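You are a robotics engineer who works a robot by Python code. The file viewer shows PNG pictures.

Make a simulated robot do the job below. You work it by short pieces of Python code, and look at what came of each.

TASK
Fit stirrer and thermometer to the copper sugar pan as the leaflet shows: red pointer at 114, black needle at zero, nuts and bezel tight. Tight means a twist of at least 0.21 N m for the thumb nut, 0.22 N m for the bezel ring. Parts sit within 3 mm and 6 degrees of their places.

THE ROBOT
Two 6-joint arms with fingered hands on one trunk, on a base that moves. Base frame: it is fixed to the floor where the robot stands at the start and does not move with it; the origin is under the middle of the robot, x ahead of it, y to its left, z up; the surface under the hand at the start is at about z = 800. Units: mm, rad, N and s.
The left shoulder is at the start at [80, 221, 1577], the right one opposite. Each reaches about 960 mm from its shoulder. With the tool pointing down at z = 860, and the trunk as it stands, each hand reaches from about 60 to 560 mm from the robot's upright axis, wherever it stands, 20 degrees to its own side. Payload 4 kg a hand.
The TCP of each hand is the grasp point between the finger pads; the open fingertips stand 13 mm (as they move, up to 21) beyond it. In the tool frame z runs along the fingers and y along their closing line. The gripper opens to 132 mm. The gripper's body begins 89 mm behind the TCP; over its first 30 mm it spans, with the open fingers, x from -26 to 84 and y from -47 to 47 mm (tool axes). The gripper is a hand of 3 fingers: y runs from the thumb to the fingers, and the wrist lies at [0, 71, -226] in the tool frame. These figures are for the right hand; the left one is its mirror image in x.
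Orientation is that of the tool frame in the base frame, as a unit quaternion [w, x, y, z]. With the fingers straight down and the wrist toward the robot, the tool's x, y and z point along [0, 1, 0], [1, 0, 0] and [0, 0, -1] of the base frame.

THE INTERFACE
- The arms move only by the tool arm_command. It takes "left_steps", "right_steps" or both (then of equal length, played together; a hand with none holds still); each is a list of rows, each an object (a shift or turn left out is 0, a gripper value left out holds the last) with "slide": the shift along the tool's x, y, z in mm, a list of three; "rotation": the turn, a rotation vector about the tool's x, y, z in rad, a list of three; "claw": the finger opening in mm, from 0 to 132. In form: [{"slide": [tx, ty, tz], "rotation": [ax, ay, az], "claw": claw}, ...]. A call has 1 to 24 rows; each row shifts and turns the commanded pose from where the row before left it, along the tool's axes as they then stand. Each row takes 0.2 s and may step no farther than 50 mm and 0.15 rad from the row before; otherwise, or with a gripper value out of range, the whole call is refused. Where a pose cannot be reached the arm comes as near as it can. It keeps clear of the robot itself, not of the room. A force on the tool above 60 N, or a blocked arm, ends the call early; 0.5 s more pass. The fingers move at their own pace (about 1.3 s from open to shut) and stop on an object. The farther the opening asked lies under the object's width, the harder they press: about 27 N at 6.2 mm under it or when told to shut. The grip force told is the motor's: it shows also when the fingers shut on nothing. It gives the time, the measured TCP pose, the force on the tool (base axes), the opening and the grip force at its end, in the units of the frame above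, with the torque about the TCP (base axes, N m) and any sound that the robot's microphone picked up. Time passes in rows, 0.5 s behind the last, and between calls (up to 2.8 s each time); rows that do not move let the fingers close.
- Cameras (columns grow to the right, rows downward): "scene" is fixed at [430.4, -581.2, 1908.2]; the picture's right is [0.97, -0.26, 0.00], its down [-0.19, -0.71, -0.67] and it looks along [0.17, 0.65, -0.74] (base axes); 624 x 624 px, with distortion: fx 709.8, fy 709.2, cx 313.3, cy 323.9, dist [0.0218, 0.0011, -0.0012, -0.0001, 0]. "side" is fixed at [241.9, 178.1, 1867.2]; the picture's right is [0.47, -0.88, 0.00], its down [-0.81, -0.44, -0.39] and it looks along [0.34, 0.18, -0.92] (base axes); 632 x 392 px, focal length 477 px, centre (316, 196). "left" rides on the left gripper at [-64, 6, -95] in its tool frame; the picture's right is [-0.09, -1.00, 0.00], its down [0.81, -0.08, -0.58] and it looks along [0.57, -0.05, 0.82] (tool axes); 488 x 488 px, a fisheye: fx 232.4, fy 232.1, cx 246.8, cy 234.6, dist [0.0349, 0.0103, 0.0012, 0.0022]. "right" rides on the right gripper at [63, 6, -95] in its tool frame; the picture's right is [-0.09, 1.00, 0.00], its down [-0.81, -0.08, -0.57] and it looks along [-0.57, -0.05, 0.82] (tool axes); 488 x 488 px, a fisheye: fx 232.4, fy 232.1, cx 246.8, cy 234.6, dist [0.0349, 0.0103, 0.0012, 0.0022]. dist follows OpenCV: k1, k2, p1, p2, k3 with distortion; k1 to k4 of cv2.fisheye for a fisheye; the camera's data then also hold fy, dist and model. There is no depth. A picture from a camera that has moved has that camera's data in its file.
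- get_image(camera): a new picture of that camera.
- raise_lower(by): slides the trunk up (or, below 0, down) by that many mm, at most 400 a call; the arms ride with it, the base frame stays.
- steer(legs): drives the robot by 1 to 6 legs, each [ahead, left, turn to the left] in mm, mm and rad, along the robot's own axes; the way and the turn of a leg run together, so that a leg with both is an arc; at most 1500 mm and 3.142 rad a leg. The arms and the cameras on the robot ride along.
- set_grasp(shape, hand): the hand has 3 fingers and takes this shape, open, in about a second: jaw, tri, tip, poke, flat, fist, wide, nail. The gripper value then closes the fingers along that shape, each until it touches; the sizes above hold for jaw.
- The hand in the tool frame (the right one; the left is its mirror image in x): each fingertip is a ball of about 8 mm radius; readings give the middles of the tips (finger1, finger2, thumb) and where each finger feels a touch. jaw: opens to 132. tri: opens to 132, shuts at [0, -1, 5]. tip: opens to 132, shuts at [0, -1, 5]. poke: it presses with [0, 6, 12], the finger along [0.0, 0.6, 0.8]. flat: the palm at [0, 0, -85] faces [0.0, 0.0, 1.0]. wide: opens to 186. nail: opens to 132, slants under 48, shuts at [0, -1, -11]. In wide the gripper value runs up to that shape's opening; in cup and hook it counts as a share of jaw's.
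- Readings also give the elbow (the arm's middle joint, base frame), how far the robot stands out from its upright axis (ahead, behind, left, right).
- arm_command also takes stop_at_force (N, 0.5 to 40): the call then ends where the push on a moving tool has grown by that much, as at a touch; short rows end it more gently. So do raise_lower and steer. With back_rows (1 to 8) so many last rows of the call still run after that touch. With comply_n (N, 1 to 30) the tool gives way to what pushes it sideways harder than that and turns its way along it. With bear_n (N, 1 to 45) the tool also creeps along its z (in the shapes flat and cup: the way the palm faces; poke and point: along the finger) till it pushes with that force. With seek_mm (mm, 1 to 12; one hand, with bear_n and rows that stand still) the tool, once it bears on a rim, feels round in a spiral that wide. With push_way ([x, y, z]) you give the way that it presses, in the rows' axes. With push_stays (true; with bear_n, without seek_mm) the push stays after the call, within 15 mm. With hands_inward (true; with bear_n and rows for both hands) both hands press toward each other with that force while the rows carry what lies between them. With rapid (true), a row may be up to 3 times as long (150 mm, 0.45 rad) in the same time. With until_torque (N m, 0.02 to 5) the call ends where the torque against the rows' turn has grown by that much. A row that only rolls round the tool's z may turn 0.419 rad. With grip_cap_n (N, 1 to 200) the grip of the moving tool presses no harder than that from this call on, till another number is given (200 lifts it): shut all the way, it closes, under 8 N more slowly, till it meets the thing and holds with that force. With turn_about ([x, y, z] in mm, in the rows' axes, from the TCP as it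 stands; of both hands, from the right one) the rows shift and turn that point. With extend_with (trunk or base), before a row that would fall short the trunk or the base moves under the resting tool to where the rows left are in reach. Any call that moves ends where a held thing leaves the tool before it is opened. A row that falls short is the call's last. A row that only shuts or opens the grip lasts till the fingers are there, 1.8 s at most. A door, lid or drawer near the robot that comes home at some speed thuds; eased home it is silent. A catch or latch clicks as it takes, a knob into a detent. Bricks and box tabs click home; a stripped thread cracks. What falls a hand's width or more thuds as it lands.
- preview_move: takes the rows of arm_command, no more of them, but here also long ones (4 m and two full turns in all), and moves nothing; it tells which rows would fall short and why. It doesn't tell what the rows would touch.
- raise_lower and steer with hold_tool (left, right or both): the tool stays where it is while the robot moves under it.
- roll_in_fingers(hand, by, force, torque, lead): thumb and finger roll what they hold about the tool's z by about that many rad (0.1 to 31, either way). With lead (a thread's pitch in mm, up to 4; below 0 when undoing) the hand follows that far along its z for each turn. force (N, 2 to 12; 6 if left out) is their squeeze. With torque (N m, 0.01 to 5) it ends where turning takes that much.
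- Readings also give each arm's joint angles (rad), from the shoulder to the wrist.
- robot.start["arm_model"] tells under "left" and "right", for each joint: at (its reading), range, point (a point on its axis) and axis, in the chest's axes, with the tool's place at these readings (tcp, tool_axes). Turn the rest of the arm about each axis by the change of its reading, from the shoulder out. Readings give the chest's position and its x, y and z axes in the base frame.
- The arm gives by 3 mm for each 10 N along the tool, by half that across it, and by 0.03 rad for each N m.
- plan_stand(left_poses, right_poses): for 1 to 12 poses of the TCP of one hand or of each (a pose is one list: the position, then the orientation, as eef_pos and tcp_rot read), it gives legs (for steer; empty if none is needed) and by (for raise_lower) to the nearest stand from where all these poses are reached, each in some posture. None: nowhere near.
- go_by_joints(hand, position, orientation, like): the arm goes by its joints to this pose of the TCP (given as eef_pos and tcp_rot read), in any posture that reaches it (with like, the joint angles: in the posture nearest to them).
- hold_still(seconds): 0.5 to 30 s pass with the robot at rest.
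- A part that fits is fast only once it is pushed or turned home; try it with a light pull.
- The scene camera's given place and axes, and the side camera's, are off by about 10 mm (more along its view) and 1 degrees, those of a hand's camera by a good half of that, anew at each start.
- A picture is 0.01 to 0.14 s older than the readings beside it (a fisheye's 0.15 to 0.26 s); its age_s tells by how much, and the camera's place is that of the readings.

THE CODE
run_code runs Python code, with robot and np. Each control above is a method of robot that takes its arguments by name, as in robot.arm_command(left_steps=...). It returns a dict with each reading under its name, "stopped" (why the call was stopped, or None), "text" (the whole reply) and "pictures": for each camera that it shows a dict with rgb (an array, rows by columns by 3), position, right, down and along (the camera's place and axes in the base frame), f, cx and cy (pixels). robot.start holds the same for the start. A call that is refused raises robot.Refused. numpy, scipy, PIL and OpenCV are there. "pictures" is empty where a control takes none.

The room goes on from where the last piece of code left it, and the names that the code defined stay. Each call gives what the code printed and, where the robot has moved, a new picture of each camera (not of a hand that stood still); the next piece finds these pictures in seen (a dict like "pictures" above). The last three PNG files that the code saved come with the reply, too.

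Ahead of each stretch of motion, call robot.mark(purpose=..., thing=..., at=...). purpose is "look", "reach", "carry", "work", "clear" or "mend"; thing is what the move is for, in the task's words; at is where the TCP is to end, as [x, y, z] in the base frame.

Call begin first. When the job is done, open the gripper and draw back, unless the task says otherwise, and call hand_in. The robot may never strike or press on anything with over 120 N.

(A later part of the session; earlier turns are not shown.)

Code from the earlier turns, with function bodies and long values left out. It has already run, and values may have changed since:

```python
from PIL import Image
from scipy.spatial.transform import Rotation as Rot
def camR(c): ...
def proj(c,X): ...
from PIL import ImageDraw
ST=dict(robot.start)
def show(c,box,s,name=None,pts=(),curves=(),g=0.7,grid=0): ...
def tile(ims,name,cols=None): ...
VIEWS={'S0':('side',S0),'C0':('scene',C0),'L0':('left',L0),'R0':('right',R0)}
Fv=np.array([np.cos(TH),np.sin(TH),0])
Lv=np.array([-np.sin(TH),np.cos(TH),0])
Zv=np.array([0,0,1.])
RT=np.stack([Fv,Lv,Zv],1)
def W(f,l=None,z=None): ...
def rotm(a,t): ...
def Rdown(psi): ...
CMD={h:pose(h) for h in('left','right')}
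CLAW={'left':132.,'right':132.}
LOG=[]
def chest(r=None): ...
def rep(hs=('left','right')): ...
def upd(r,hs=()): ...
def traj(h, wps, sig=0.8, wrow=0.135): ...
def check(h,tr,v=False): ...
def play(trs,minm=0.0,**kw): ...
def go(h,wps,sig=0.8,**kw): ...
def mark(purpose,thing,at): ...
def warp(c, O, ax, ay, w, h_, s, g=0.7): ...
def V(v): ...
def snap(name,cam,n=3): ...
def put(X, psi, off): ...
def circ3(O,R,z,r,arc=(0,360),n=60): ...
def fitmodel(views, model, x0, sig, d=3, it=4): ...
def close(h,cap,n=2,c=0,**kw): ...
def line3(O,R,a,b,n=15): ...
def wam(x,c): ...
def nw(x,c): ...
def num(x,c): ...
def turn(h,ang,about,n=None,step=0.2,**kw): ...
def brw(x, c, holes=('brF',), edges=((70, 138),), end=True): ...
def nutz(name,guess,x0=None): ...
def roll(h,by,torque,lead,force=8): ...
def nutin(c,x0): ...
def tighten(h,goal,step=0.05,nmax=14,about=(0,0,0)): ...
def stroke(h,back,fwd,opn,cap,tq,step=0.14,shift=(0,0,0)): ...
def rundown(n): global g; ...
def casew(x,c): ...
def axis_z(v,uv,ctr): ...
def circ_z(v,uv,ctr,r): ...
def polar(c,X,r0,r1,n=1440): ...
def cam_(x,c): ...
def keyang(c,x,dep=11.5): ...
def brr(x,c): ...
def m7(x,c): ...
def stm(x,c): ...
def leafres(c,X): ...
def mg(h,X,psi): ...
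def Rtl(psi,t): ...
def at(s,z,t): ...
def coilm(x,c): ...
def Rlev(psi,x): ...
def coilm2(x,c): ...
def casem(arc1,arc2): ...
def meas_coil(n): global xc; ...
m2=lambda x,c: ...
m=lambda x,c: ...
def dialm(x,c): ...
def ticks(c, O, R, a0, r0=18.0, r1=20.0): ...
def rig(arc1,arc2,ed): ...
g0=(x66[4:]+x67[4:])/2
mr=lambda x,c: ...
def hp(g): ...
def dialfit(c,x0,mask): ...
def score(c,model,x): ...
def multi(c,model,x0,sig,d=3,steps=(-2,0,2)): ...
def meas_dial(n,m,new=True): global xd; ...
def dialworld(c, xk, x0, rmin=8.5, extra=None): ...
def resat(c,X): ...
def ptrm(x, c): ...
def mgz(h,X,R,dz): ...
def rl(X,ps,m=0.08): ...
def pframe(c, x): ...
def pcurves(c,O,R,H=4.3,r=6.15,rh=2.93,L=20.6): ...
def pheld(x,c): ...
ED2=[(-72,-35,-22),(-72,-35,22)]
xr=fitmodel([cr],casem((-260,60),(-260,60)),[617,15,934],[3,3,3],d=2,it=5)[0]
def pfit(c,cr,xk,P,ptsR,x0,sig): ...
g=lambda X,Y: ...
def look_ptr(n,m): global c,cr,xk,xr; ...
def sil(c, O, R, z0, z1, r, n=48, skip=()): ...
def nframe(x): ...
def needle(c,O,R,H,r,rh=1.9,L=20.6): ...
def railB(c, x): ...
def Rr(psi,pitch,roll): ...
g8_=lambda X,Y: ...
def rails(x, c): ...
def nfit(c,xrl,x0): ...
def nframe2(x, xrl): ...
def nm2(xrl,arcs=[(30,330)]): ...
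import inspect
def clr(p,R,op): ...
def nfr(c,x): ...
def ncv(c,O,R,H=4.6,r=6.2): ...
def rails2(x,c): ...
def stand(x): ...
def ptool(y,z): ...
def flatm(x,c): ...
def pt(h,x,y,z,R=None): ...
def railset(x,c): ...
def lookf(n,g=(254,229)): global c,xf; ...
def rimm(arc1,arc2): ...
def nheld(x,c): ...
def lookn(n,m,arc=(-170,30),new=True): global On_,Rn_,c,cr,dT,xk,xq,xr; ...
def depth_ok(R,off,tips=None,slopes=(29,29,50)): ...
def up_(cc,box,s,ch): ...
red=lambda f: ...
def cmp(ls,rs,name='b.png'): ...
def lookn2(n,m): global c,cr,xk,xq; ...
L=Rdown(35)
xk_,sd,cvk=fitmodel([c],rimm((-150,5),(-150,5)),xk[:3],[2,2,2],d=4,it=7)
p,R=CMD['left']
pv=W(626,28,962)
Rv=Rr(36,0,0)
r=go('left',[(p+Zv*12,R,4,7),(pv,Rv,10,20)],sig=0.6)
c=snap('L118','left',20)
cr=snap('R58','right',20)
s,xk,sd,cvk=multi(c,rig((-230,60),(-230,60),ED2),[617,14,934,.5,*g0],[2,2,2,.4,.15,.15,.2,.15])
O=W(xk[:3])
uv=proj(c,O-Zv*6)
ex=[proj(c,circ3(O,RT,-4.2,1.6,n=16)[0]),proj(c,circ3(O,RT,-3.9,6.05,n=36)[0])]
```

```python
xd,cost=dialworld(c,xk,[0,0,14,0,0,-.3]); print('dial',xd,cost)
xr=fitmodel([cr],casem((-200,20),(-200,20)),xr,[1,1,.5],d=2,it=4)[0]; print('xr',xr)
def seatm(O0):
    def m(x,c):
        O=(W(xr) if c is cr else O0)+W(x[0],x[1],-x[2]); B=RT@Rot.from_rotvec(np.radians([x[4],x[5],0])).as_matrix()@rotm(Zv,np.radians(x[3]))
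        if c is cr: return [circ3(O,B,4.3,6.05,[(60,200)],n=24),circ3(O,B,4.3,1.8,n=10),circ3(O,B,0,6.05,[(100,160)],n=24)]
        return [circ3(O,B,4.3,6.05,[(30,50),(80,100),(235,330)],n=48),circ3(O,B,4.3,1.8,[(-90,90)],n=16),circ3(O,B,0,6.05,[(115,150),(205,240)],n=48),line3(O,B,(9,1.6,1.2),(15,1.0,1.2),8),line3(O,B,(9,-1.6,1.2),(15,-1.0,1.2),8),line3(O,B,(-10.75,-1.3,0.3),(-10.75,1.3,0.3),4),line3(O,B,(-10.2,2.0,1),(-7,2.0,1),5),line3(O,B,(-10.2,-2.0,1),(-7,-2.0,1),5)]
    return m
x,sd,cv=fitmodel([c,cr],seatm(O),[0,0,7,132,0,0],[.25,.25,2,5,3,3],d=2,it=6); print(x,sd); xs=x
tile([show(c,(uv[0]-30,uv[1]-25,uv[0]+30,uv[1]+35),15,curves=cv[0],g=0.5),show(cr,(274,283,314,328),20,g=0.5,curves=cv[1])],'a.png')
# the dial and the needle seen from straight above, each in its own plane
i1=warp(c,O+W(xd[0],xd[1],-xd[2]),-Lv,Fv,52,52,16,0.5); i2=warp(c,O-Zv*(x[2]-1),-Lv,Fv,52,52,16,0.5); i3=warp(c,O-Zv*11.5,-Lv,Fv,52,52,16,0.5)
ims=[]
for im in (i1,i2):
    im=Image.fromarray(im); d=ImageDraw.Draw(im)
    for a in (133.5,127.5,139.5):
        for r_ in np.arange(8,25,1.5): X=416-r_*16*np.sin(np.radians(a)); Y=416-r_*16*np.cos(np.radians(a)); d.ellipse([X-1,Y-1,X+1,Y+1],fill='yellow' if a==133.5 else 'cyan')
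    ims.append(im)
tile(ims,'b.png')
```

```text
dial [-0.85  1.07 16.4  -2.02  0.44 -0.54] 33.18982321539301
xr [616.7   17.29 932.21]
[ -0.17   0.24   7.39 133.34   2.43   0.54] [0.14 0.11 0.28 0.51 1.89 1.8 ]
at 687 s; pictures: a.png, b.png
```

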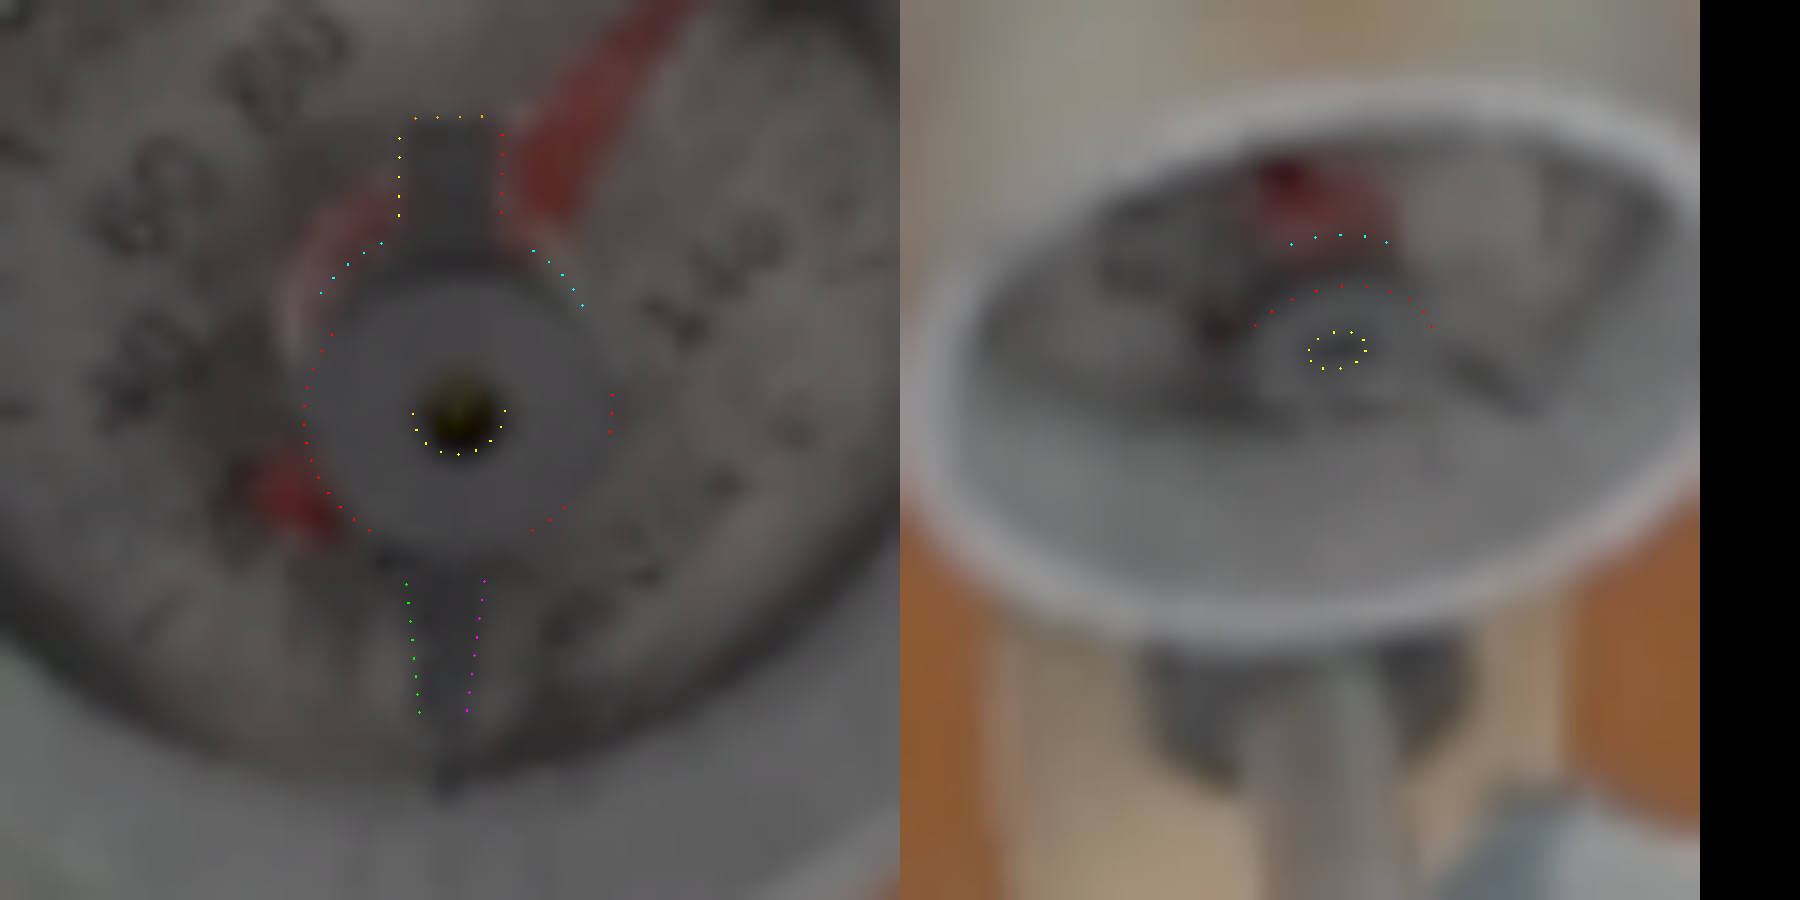

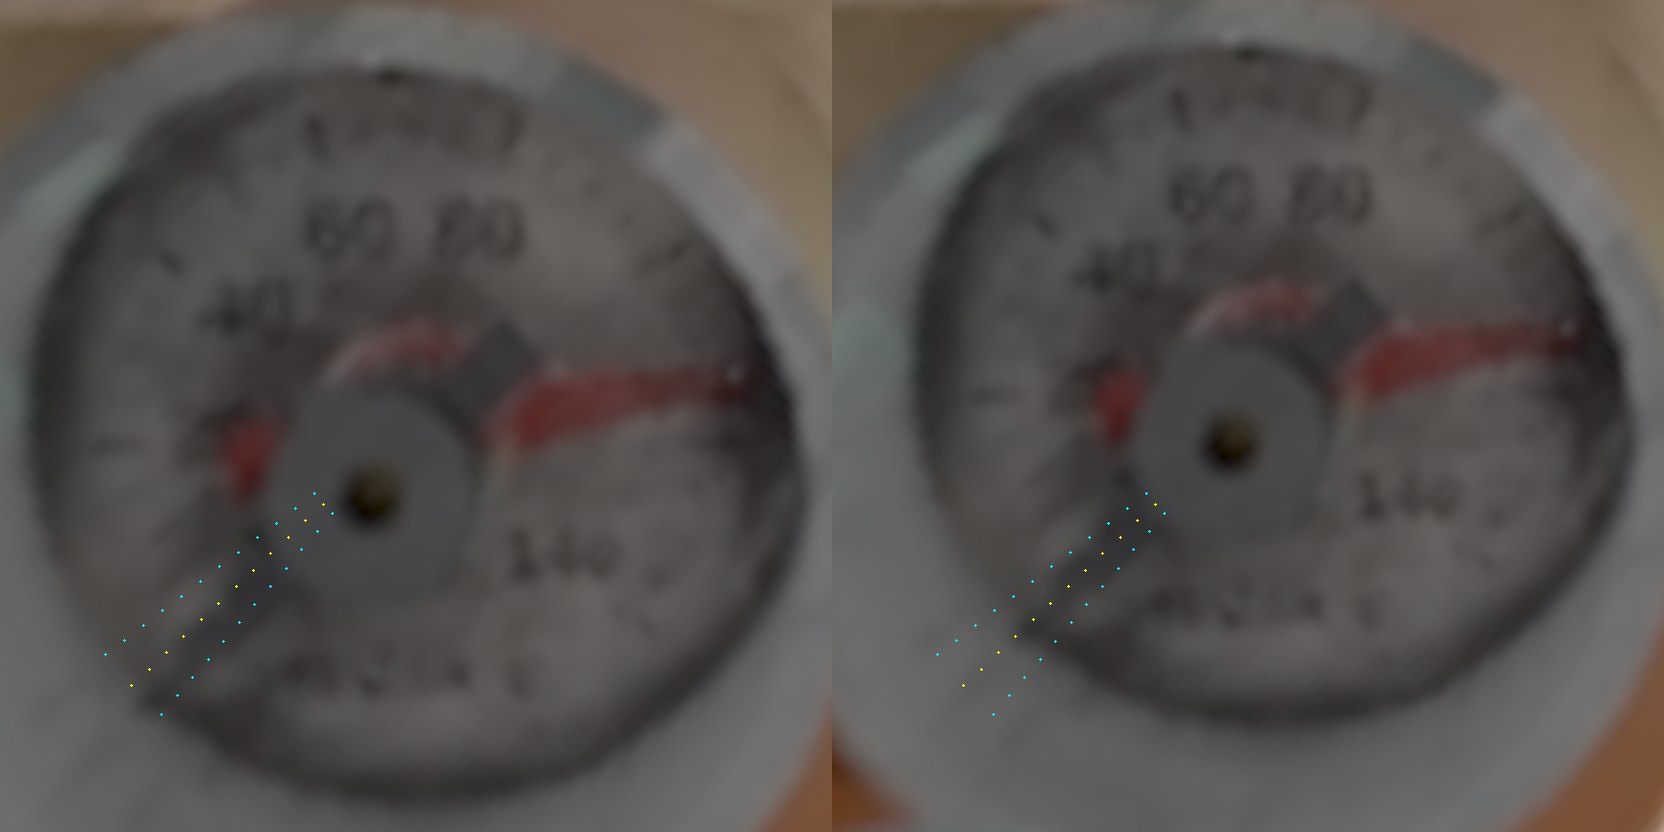

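```python
Gk=W(544.8,303,812)
cand=[]
for n,(cam,_) in VIEWS.items():
    if cam in('left','right'):
        cc=V(n); d=Gk-cc['position']; uv=proj(cc,Gk)
        if 20<uv[0]<468 and 20<uv[1]<400 and d@camR(cc)[:,2 ]>0 if camR(cc).shape==(3,3) else True: cand.append((np.linalg.norm(d),n,uv,np.degrees(np.arcsin(-d[2]/np.linalg.norm(d)))))
cand.sort(key=lambda t:t[0]); ims=[]
for d,n,uv,el in cand[:18]:
    cc=V(n); w=232*40/d; im=show(cc,(uv[0]-w,uv[1]-w,uv[0]+w,uv[1]+w),320/(2*w),g=0.6); ImageDraw.Draw(im).text((3,3),'%s d%.0f el%.0f'%(n,d,el),fill='yellow'); ims.append(im.resize((320,320)))
tile(ims,'a.png',6)
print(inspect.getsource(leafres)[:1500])
```

```text
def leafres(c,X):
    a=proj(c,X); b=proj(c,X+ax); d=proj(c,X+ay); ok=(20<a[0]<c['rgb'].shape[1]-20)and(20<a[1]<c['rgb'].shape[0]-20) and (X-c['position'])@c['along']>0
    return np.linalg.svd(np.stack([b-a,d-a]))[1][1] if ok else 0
at 687 s; pictures: a.png
```

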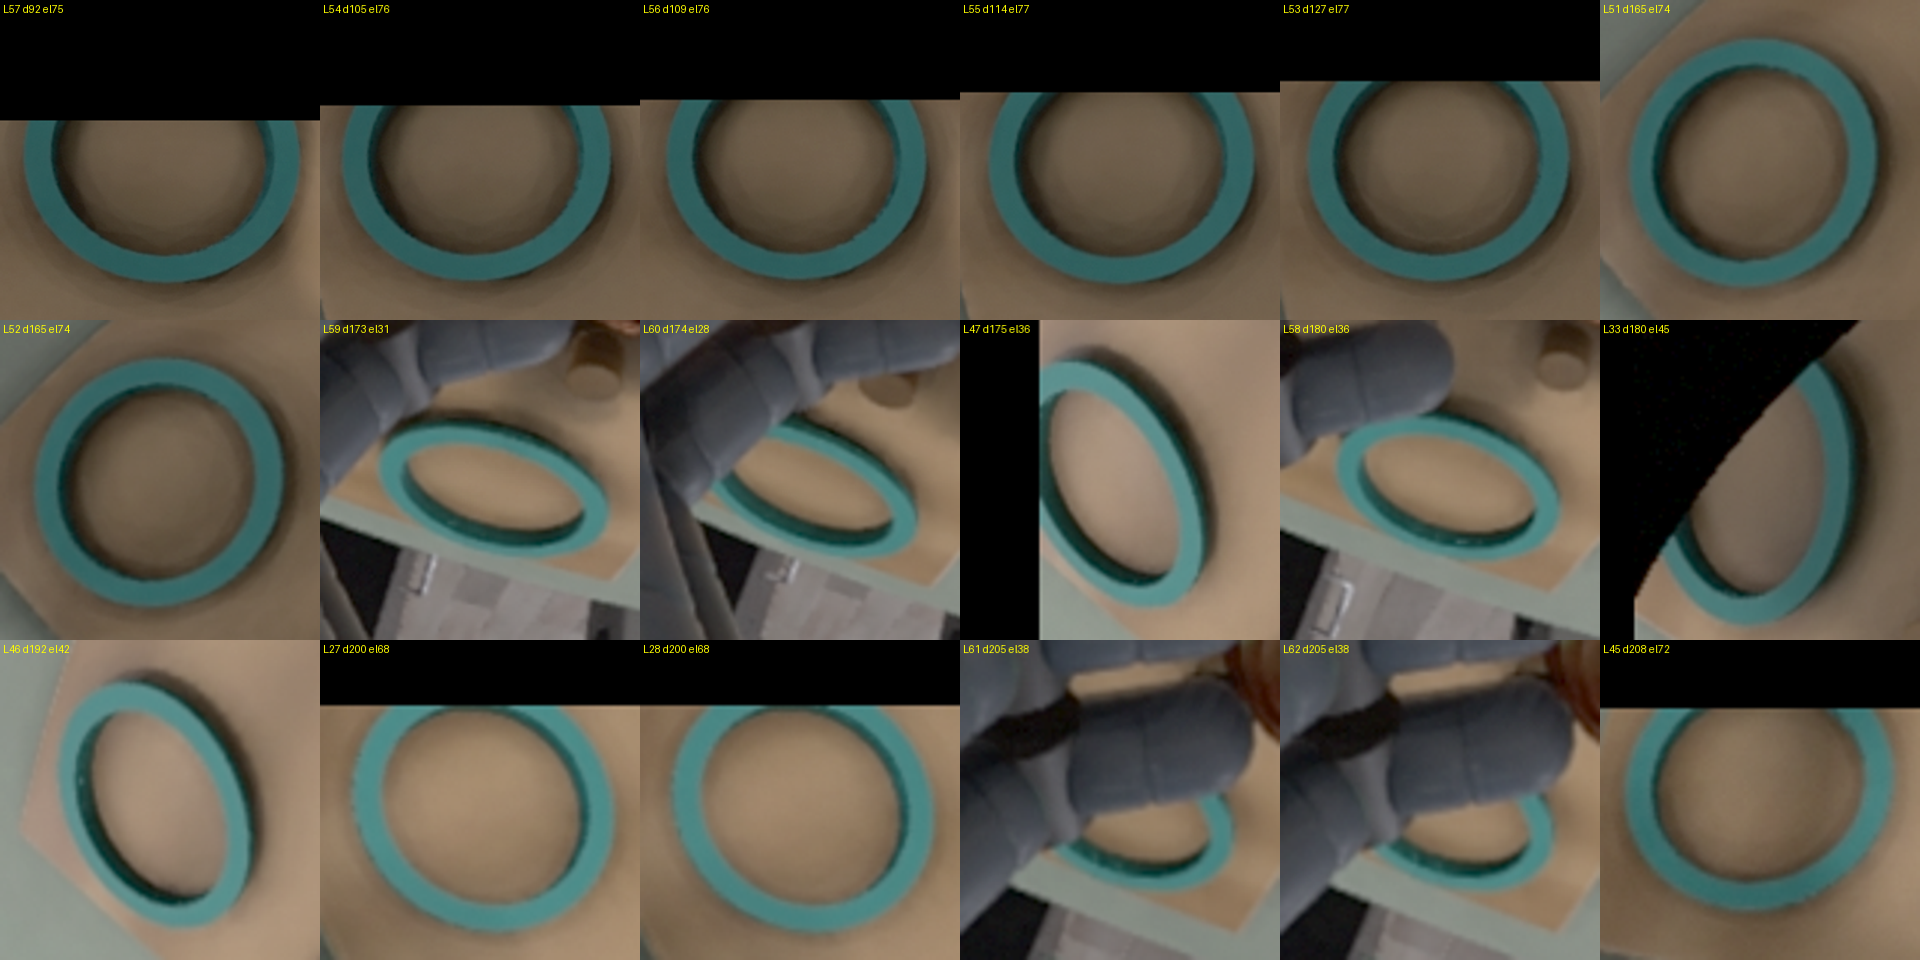

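```python
ims=[]
for n in ['L59','L58','L46','L47']:
    cc=V(n); uv=proj(cc,Gk); d=np.linalg.norm(Gk-cc['position']); w=232*36/d
    cvs=[proj(cc,circ3(W(544.8,303,814.5),RT,z,r_,n=36)[0]) for z,r_ in [(0,28),(0,22.3)]]
    f=cc['f32']; box=[int(round(t)) for t in (uv[0]-w,uv[1]-w,uv[0]+w,uv[1]+w)]
    ims.append(show(cc,box,900/(2*w),g=0.45).resize((900,900)))
tile(ims,'a.png',2)
# leaflet
P0=W(840,409,803); ax_=-Lv; ay_=W(143,0,330)/np.hypot(143,330); ax,ay=ax_,ay_
def panel(u,v,w=90,h=110,s=7,k=1):
    X=P0+ax*u+ay*v; best=sorted([(leafres(V(n),X),n) for n in VIEWS],reverse=True)[:k]; return [(n,Image.fromarray(warp(V(n),X,ax,ay,w,h,s,0.7))) for _,n in best]
X=P0+ax*258+ay*180; im=Image.fromarray(warp(V('C11'),X,ax,ay,540,380,3,0.8)); im.save('b.png')
```

```text
at 687 s; pictures: a.png, b.png
```

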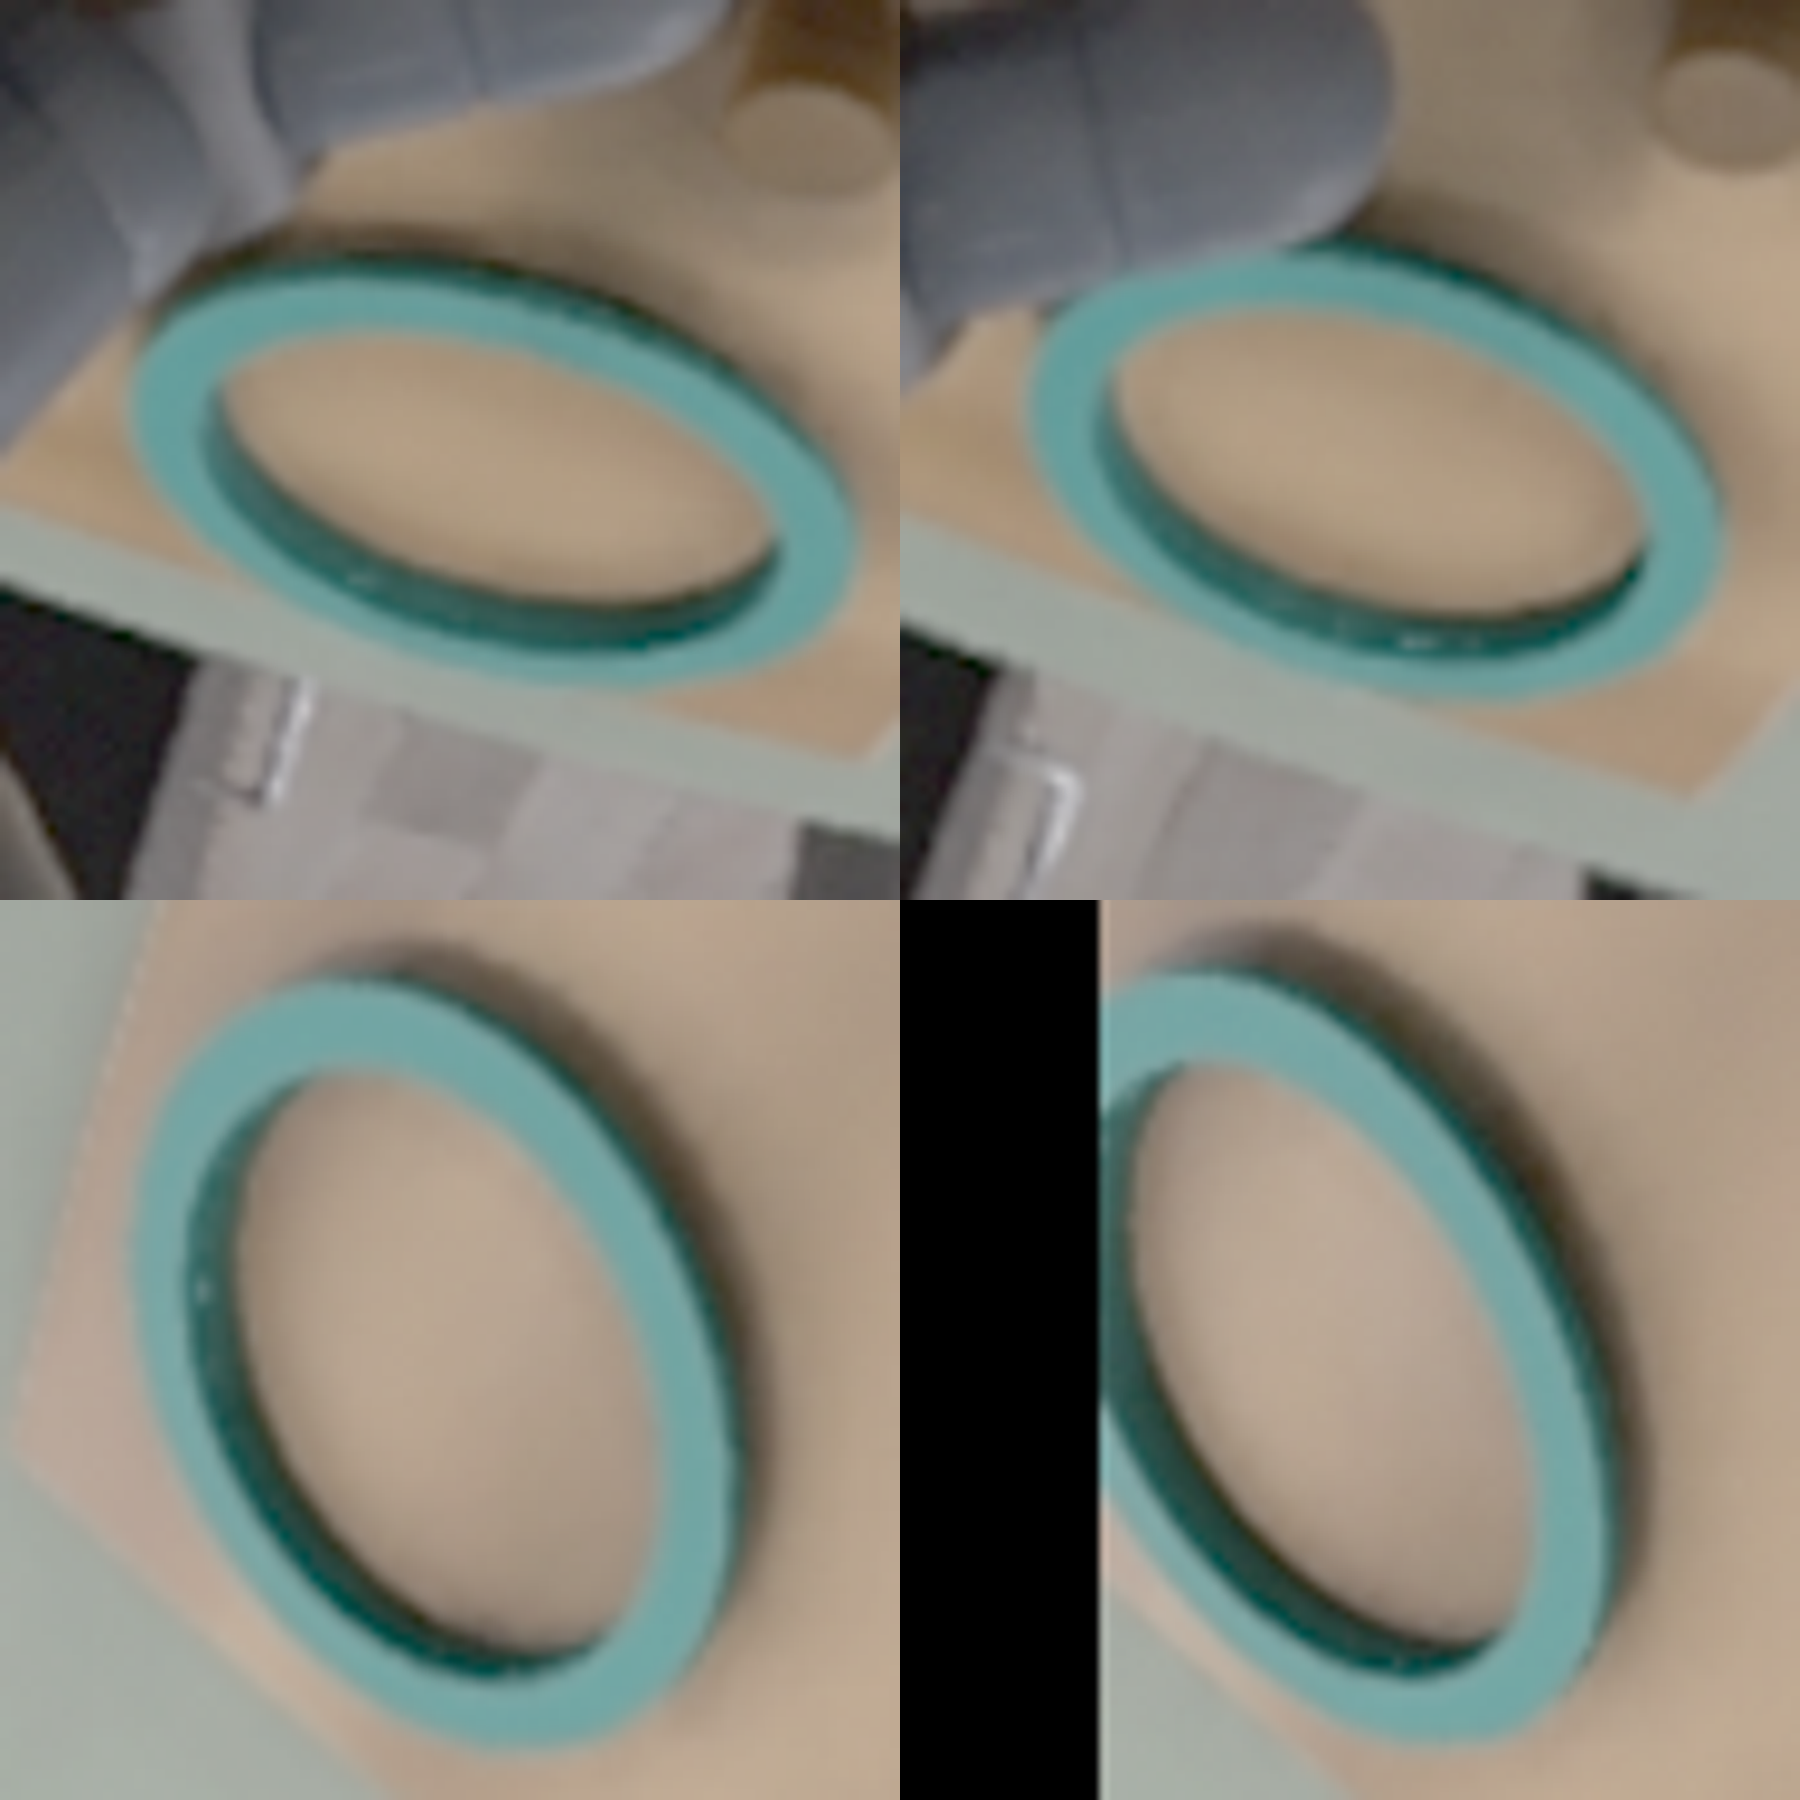

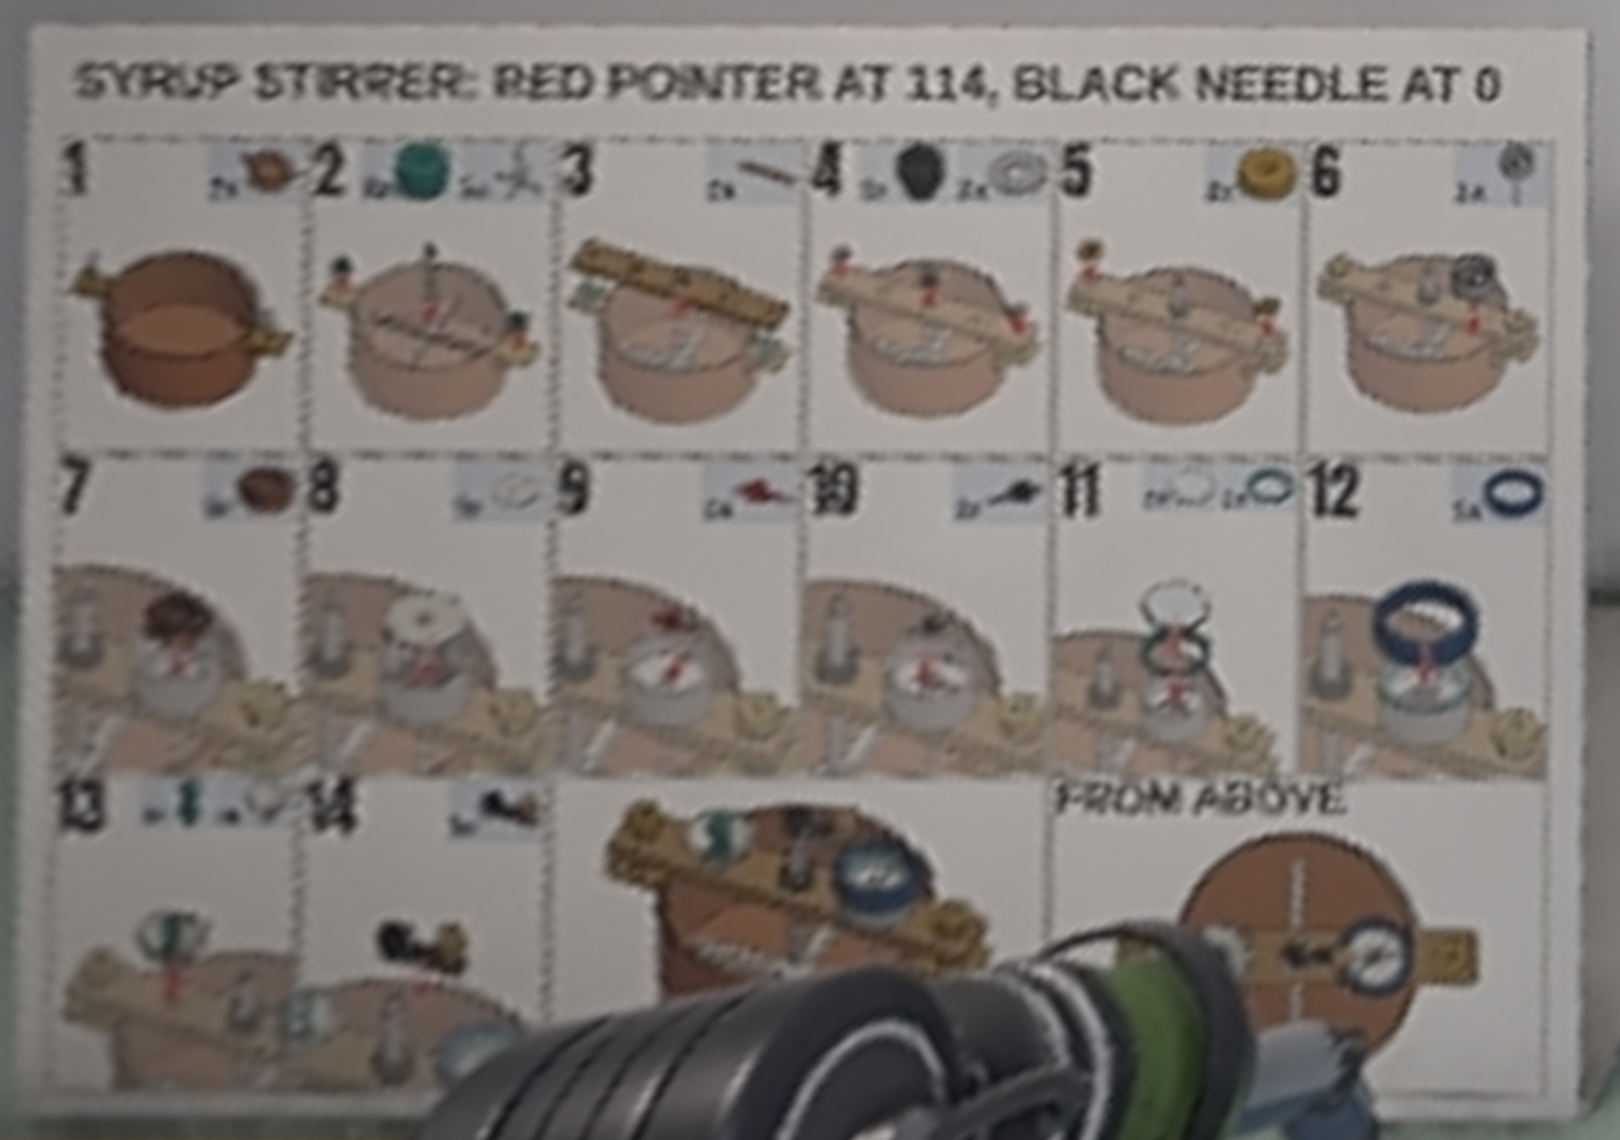

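```python
rows=sorted({(round(l['left_finger_gap']),l['left_shape'],str(l['left_fingertips'])) for l in LOG if l.get('left_shape') in('nail',) and l['left_finger_gap']>40})
for r_ in rows: print(r_)
print(sorted({(round(l['left_finger_gap']),l['left_shape'],str(l['left_fingertips'])) for l in LOG if l.get('left_shape') in('tip','jaw','tri') and 44<l['left_finger_gap']<75})[:12])
pc,Rc=chest()
for ps in range(-210,200,15): print(ps,' '.join('%5.2f'%mg('left',X,ps)[0] for X in [(545,303,812),(545,303,850),(613,496,810),(589,416,820),(590,200,960),(600,100,985),(617,14,960),(617,14,935)]))
```

```text
(42, 'nail', '[[-12.3, 28.9, -10.8], [11.7, 28.9, -10.9], [0.8, -30.5, -12.0]]')
(44, 'nail', '[[-11.3, 29.6, -10.5], [11.7, 30.0, -10.1], [-0.7, -30.9, -12.2]]')
(44, 'nail', '[[-11.3, 29.6, -10.5], [12.0, 28.8, -11.4], [-0.7, -30.9, -12.2]]')
(44, 'nail', '[[-11.6, 29.0, -11.1], [12.0, 29.6, -10.9], [-0.7, -30.9, -12.2]]')
(46, 'nail', '[[-12.9, 30.8, -11.2], [11.5, 30.4, -10.4], [0.2, -31.8, -11.5]]')
(47, 'nail', '[[-12.7, 31.9, -10.2], [12.4, 31.7, -9.7], [-0.1, -32.9, -11.6]]')
(131, 'nail', '[[-12.2, 72.3, 6.5], [12.2, 72.8, 5.5], [0.5, -73.7, 4.9]]')
(132, 'nail', '[[-11.7, 72.9, 6.3], [12.3, 72.5, 5.9], [-0.5, -75.2, 4.7]]')
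[(45, 'tip', '[[-11.7, 29.7, 5.2], [12.2, 29.7, 4.9], [-0.6, -31.4, 4.5]]'), (45, 'tip', '[[-12.0, 30.7, 4.6], [12.0, 30.8, 5.2], [0.0, -30.4, 3.7]]'), (52, 'tip', '[[-11.7, 34.4, 4.9], [12.1, 34.2, 4.9], [0.6, -34.5, 3.6]]'), (59, 'tip', '[[-12.5, 37.7, 5.1], [12.3, 37.7, 5.1], [0.3, -38.9, 4.4]]')]
-210  0.69  0.64  0.77  0.86  0.37 -0.05  0.21  0.23
-195  0.66  0.60  0.86  0.89 -0.11  0.35  0.57  0.61
-180  0.63  0.53  0.94  0.85  0.32  0.53  0.77  0.85
-165  0.00 -0.02  0.87  0.65  0.52  0.56  0.64  0.70
-150  0.64  0.59  0.40  0.04  0.54  0.51  0.47  0.52
-135  0.67  0.61 -0.03  0.37  0.57  0.34  0.30  0.36
-120  0.70  0.65  0.57  0.84  0.43  0.17  0.15  0.21
-105  0.74  0.69  0.99  0.87  0.26  0.02  0.01  0.07
-90  0.69  0.61  0.92  0.91  0.10 -0.12 -0.10 -0.04
-75  0.55  0.46  0.84  0.78 -0.03 -0.23 -0.19 -0.12
-60  0.43  0.33  0.74  0.61 -0.14 -0.31 -0.25 -0.18
-45  0.33  0.22  0.62  0.47 -0.23 -0.36 -0.28 -0.20
-30  0.25  0.14  0.50  0.36 -0.28 -0.38 -0.26 -0.19
-15  0.19  0.08  0.40  0.26 -0.30 -0.35 -0.21 -0.14
0  0.16  0.04  0.33  0.19 -0.29 -0.28 -0.13 -0.06
15  0.15  0.03  0.28  0.15 -0.24 -0.19 -0.02  0.04
30  0.17  0.05  0.25  0.13 -0.15 -0.07  0.11  0.17
45  0.20  0.09  0.25  0.14 -0.05  0.07  0.26  0.32
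60  0.27  0.16  0.26  0.17  0.09  0.23  0.42  0.48
75  0.35  0.25  0.29  0.23  0.24  0.40  0.59  0.65
90  0.46  0.36  0.35  0.31  0.41  0.58  0.77  0.83
105  0.58  0.50  0.43  0.41  0.57  0.55  0.66  0.69
120  0.74  0.66  0.54  0.54  0.55  0.52  0.31  0.34
135  0.73  0.68  0.67  0.69  0.52  0.20 -0.09 -0.08
150  0.69  0.64  0.77  0.86  0.37 -0.05  0.21  0.23
165  0.66  0.60  0.86  0.89 -0.11  0.35  0.57  0.61
180  0.63  0.53  0.94  0.85  0.32  0.53  0.77  0.85
195  0.00 -0.02  0.87  0.65  0.52  0.56  0.64  0.70
at 687 s; pictures: none, as the robot has not moved
```

```python
Rg=Rr(92,1,0); pgk,_=put((544.8,303,814.3),Rg,(0,-1.3,-3.8))
wps=[(W(630,55,985),Rdown(50),18,24),(W(612,200,975),Rdown(82),34,40),(W(560,288,890),Rg,32,48),(pgk+Zv*22,Rg,16,48)]
tr=traj('left',wps,0.9); print(len(tr),check('left',tr))
mark('reach','teal gasket ring',pgk)
r=play({'left':tr}); print(ST['left_fingertips'])
c=snap('L119','left',8)
def gasm(arcs_o,arcs_i): return lambda x,c:[circ3(W(x[:3]),RT,0,x[3],arcs_o,n=72),circ3(W(x[:3]),RT,0,x[4],arcs_i,n=72)]
s,xg,sd,cv=multi(c,gasm([(-70,70)],[(-70,70)]),[544.8,303,814.3,28,22.3],[3,3,2,.1,.15],d=4,steps=(-3,0,3)); print(s,xg,sd,'tool',(W(xg[:3])-CMD['left'][0])@CMD['left'][1])
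show(c,(150,110,350,310),5,'a.png',g=0.5,curves=cv[0]+[proj(c,circ3(W(xg[:3]),RT,0,28,n=24)[0])])
```

```text
17 0.1395376762104119
left T [546.8 304.8 831.5] psi 91.7 tilt 1.3 d_cmd [ 2.   0.5 -1. ] 0.5 deg F [-0.4  0.4  0.1] Tq [ 0.02  0.06 -0.03] gap 48.6 grip 0.0
[[-12.5, 32.3, -9.8], [11.5, 31.8, -10.1], [0.6, -33.7, -12.3]]
0.7891314737397779 [543.33 301.38 817.57  28.02  22.33] [0.26 0.1  0.62 0.09 0.09] tool [ 1.52 -2.54 14.96]
at 691 s; pictures: scene, left, side, a.png
```

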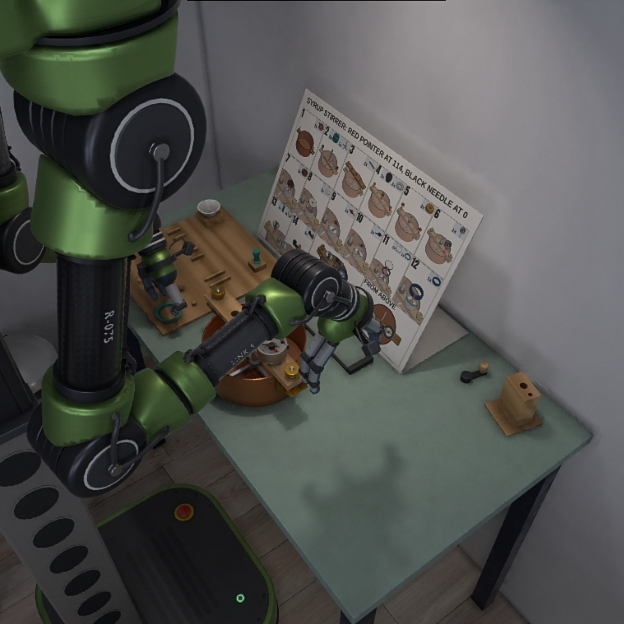

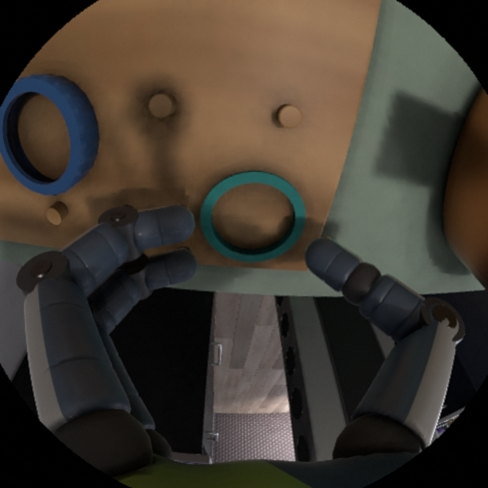

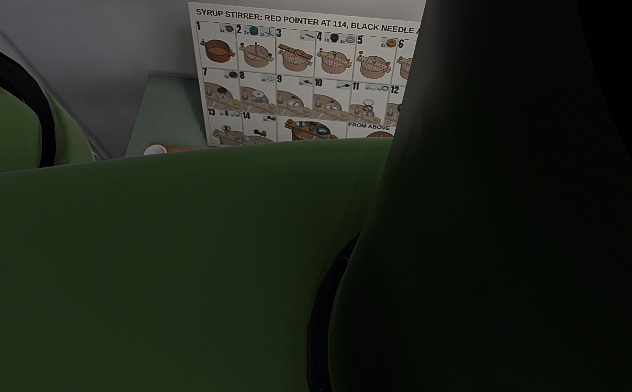

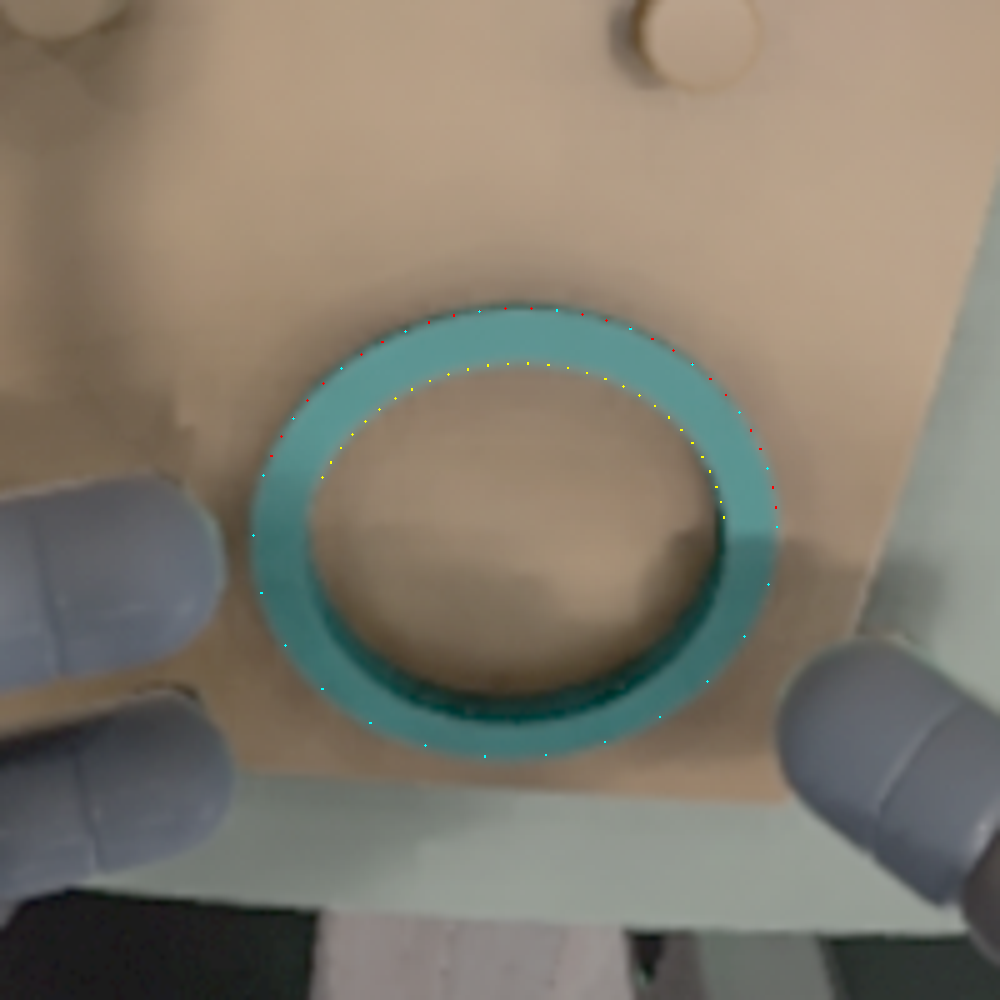

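```python
xg,sd,cv=fitmodel([c],gasm((0,355),(0,355)),xg,[3,3,2,.1,.15],d=2,it=4); print(xg,sd)
p1,_=put(xg[:3],Rg,(0,-1.6,1.5))
r=go('left',[(p1,Rg,5,48)],sig=0.5); print(ST['left_fingertips'],r.get('left_touch'))
def lookg(n,arcs=[(-55,60),(140,215)],arci=[(-60,70),(120,240)]):
    global c,xg
    c=snap('L%d'%n,'left',8); s,xg,sd,cv=multi(c,gasm(arcs,arci),xg,[3,3,2,.03,.05],d=3,steps=(-2,0,2)); t=(W(xg[:3])-CMD['left'][0])@CMD['left'][1]; print(s,xg,sd,'tool',t)
    show(c,(150,130,350,330),5,'a.png',g=0.5,curves=cv[0]+[proj(c,circ3(W(xg[:3]),RT,0,28,n=24)[0])]); return t
t=lookg(120)
```

```text
[543.42 301.55 817.97  28.01  22.37] [0.21 0.06 0.35 0.09 0.08]
left T [546.5 303.6 818.7] psi 91.7 tilt 1.3 d_cmd [ 3.2  0.4 -0.7] 0.5 deg F [-0.7 -0.1 -0.7] Tq [-0.03 -0.02 -0.01] gap 48.6 grip 0.0
[[-12.5, 32.3, -9.8], [11.5, 31.8, -10.1], [0.6, -33.7, -12.3]] None
0.7954498632805368 [542.04 301.39 815.56  28.01  22.37] [0.11 0.06 0.17 0.03 0.04] tool [ 1.38 -1.67  3.91]
at 692 s; pictures: scene, left, side, a.png
```

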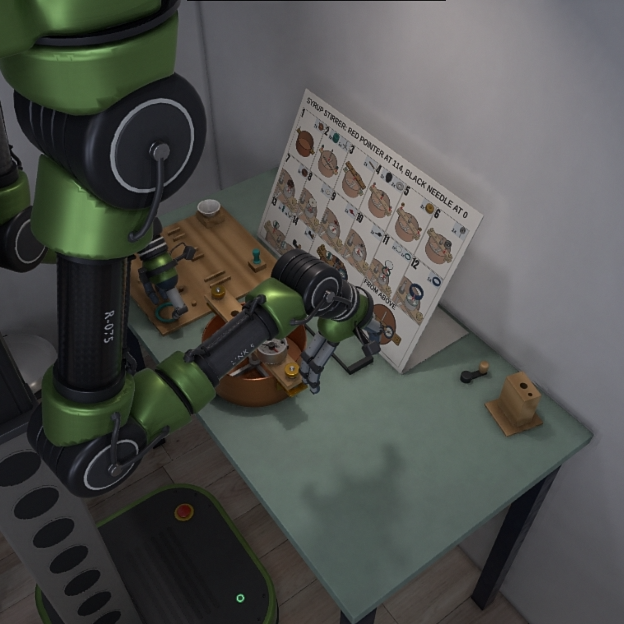

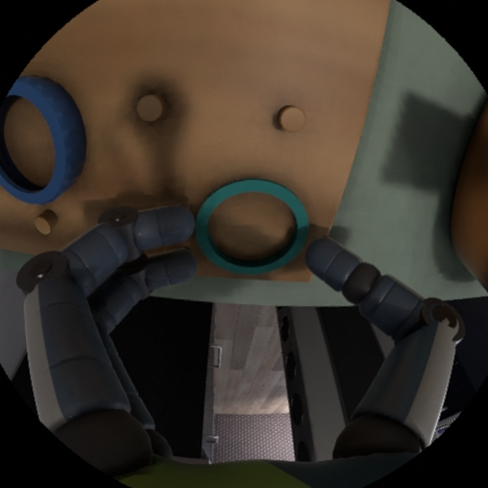

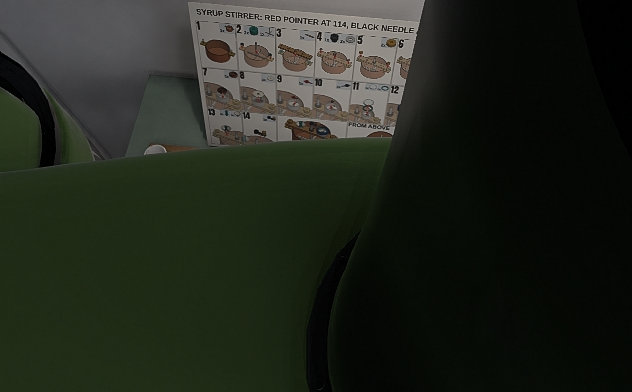

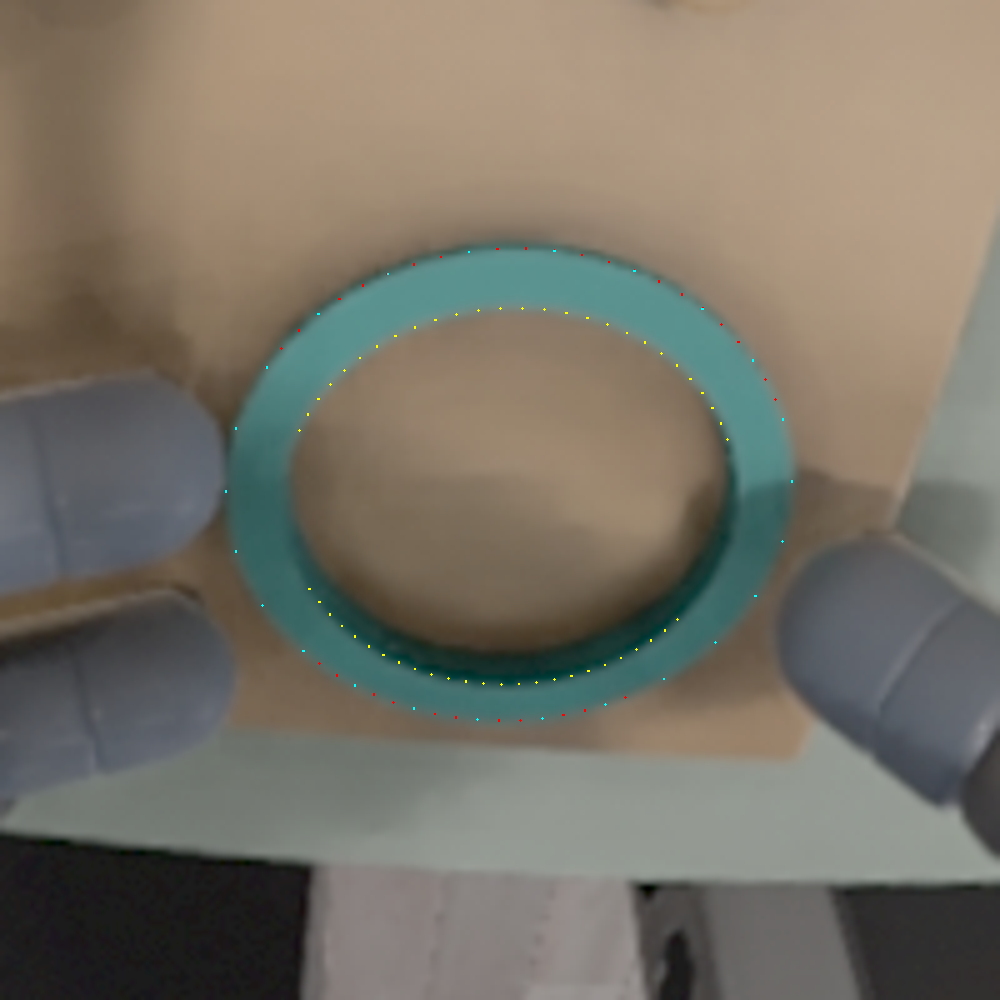

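```python
p1,_=put(xg[:3],Rg,(0.1,-1.8,-3.7))
r=go('left',[(p1,Rg,3,48)],sig=0.5,stop_at_force=4); print(ST['left_fingertips'],r.get('left_touch'))
t=lookg(121)
if abs(t[2]+3.7)<0.9 and abs(t[0])<2 and r.get('left_touch') is None:
    r=close('left',5,n=1); t=lookg(122)
```

```text
left T [545.  303.6 812.6] psi 91.7 tilt 1.3 d_cmd [2.9 0.5 0.8] 0.5 deg F [ 0.5  0.7 -0.6] Tq [ 0.03  0.01 -0.01] gap 48.6 grip 0.0
[[-12.5, 32.3, -9.8], [11.5, 31.8, -10.1], [0.6, -33.7, -12.3]] None
0.7992659562628299 [542.33 301.4  815.52  28.01  22.36] [0.1  0.06 0.15 0.03 0.04] tool [-0.19 -1.79 -3.66]
left T [544.9 303.  812.4] psi 91.7 tilt 1.3 d_cmd [ 2.8 -0.2  0.6] 0.5 deg F [-0.2  2.   2. ] Tq [-0.05  0.02 -0.01] gap 41.2 grip 5.2
[[-12.3, 29.7, -10.3], [12.3, 30.5, -10.2], [-0.1, -29.3, -12.4]] [[-9.6, 25.7, -3.7], [9.5, 25.0, -4.6], [-2.0, -28.2, -1.9]]
0.7488848609820021 [542.8  302.37 816.22  28.01  22.37] [0.1  0.06 0.16 0.03 0.04] tool [-0.69 -0.86 -4.38]
at 694 s; pictures: scene, left, side, a.png
```

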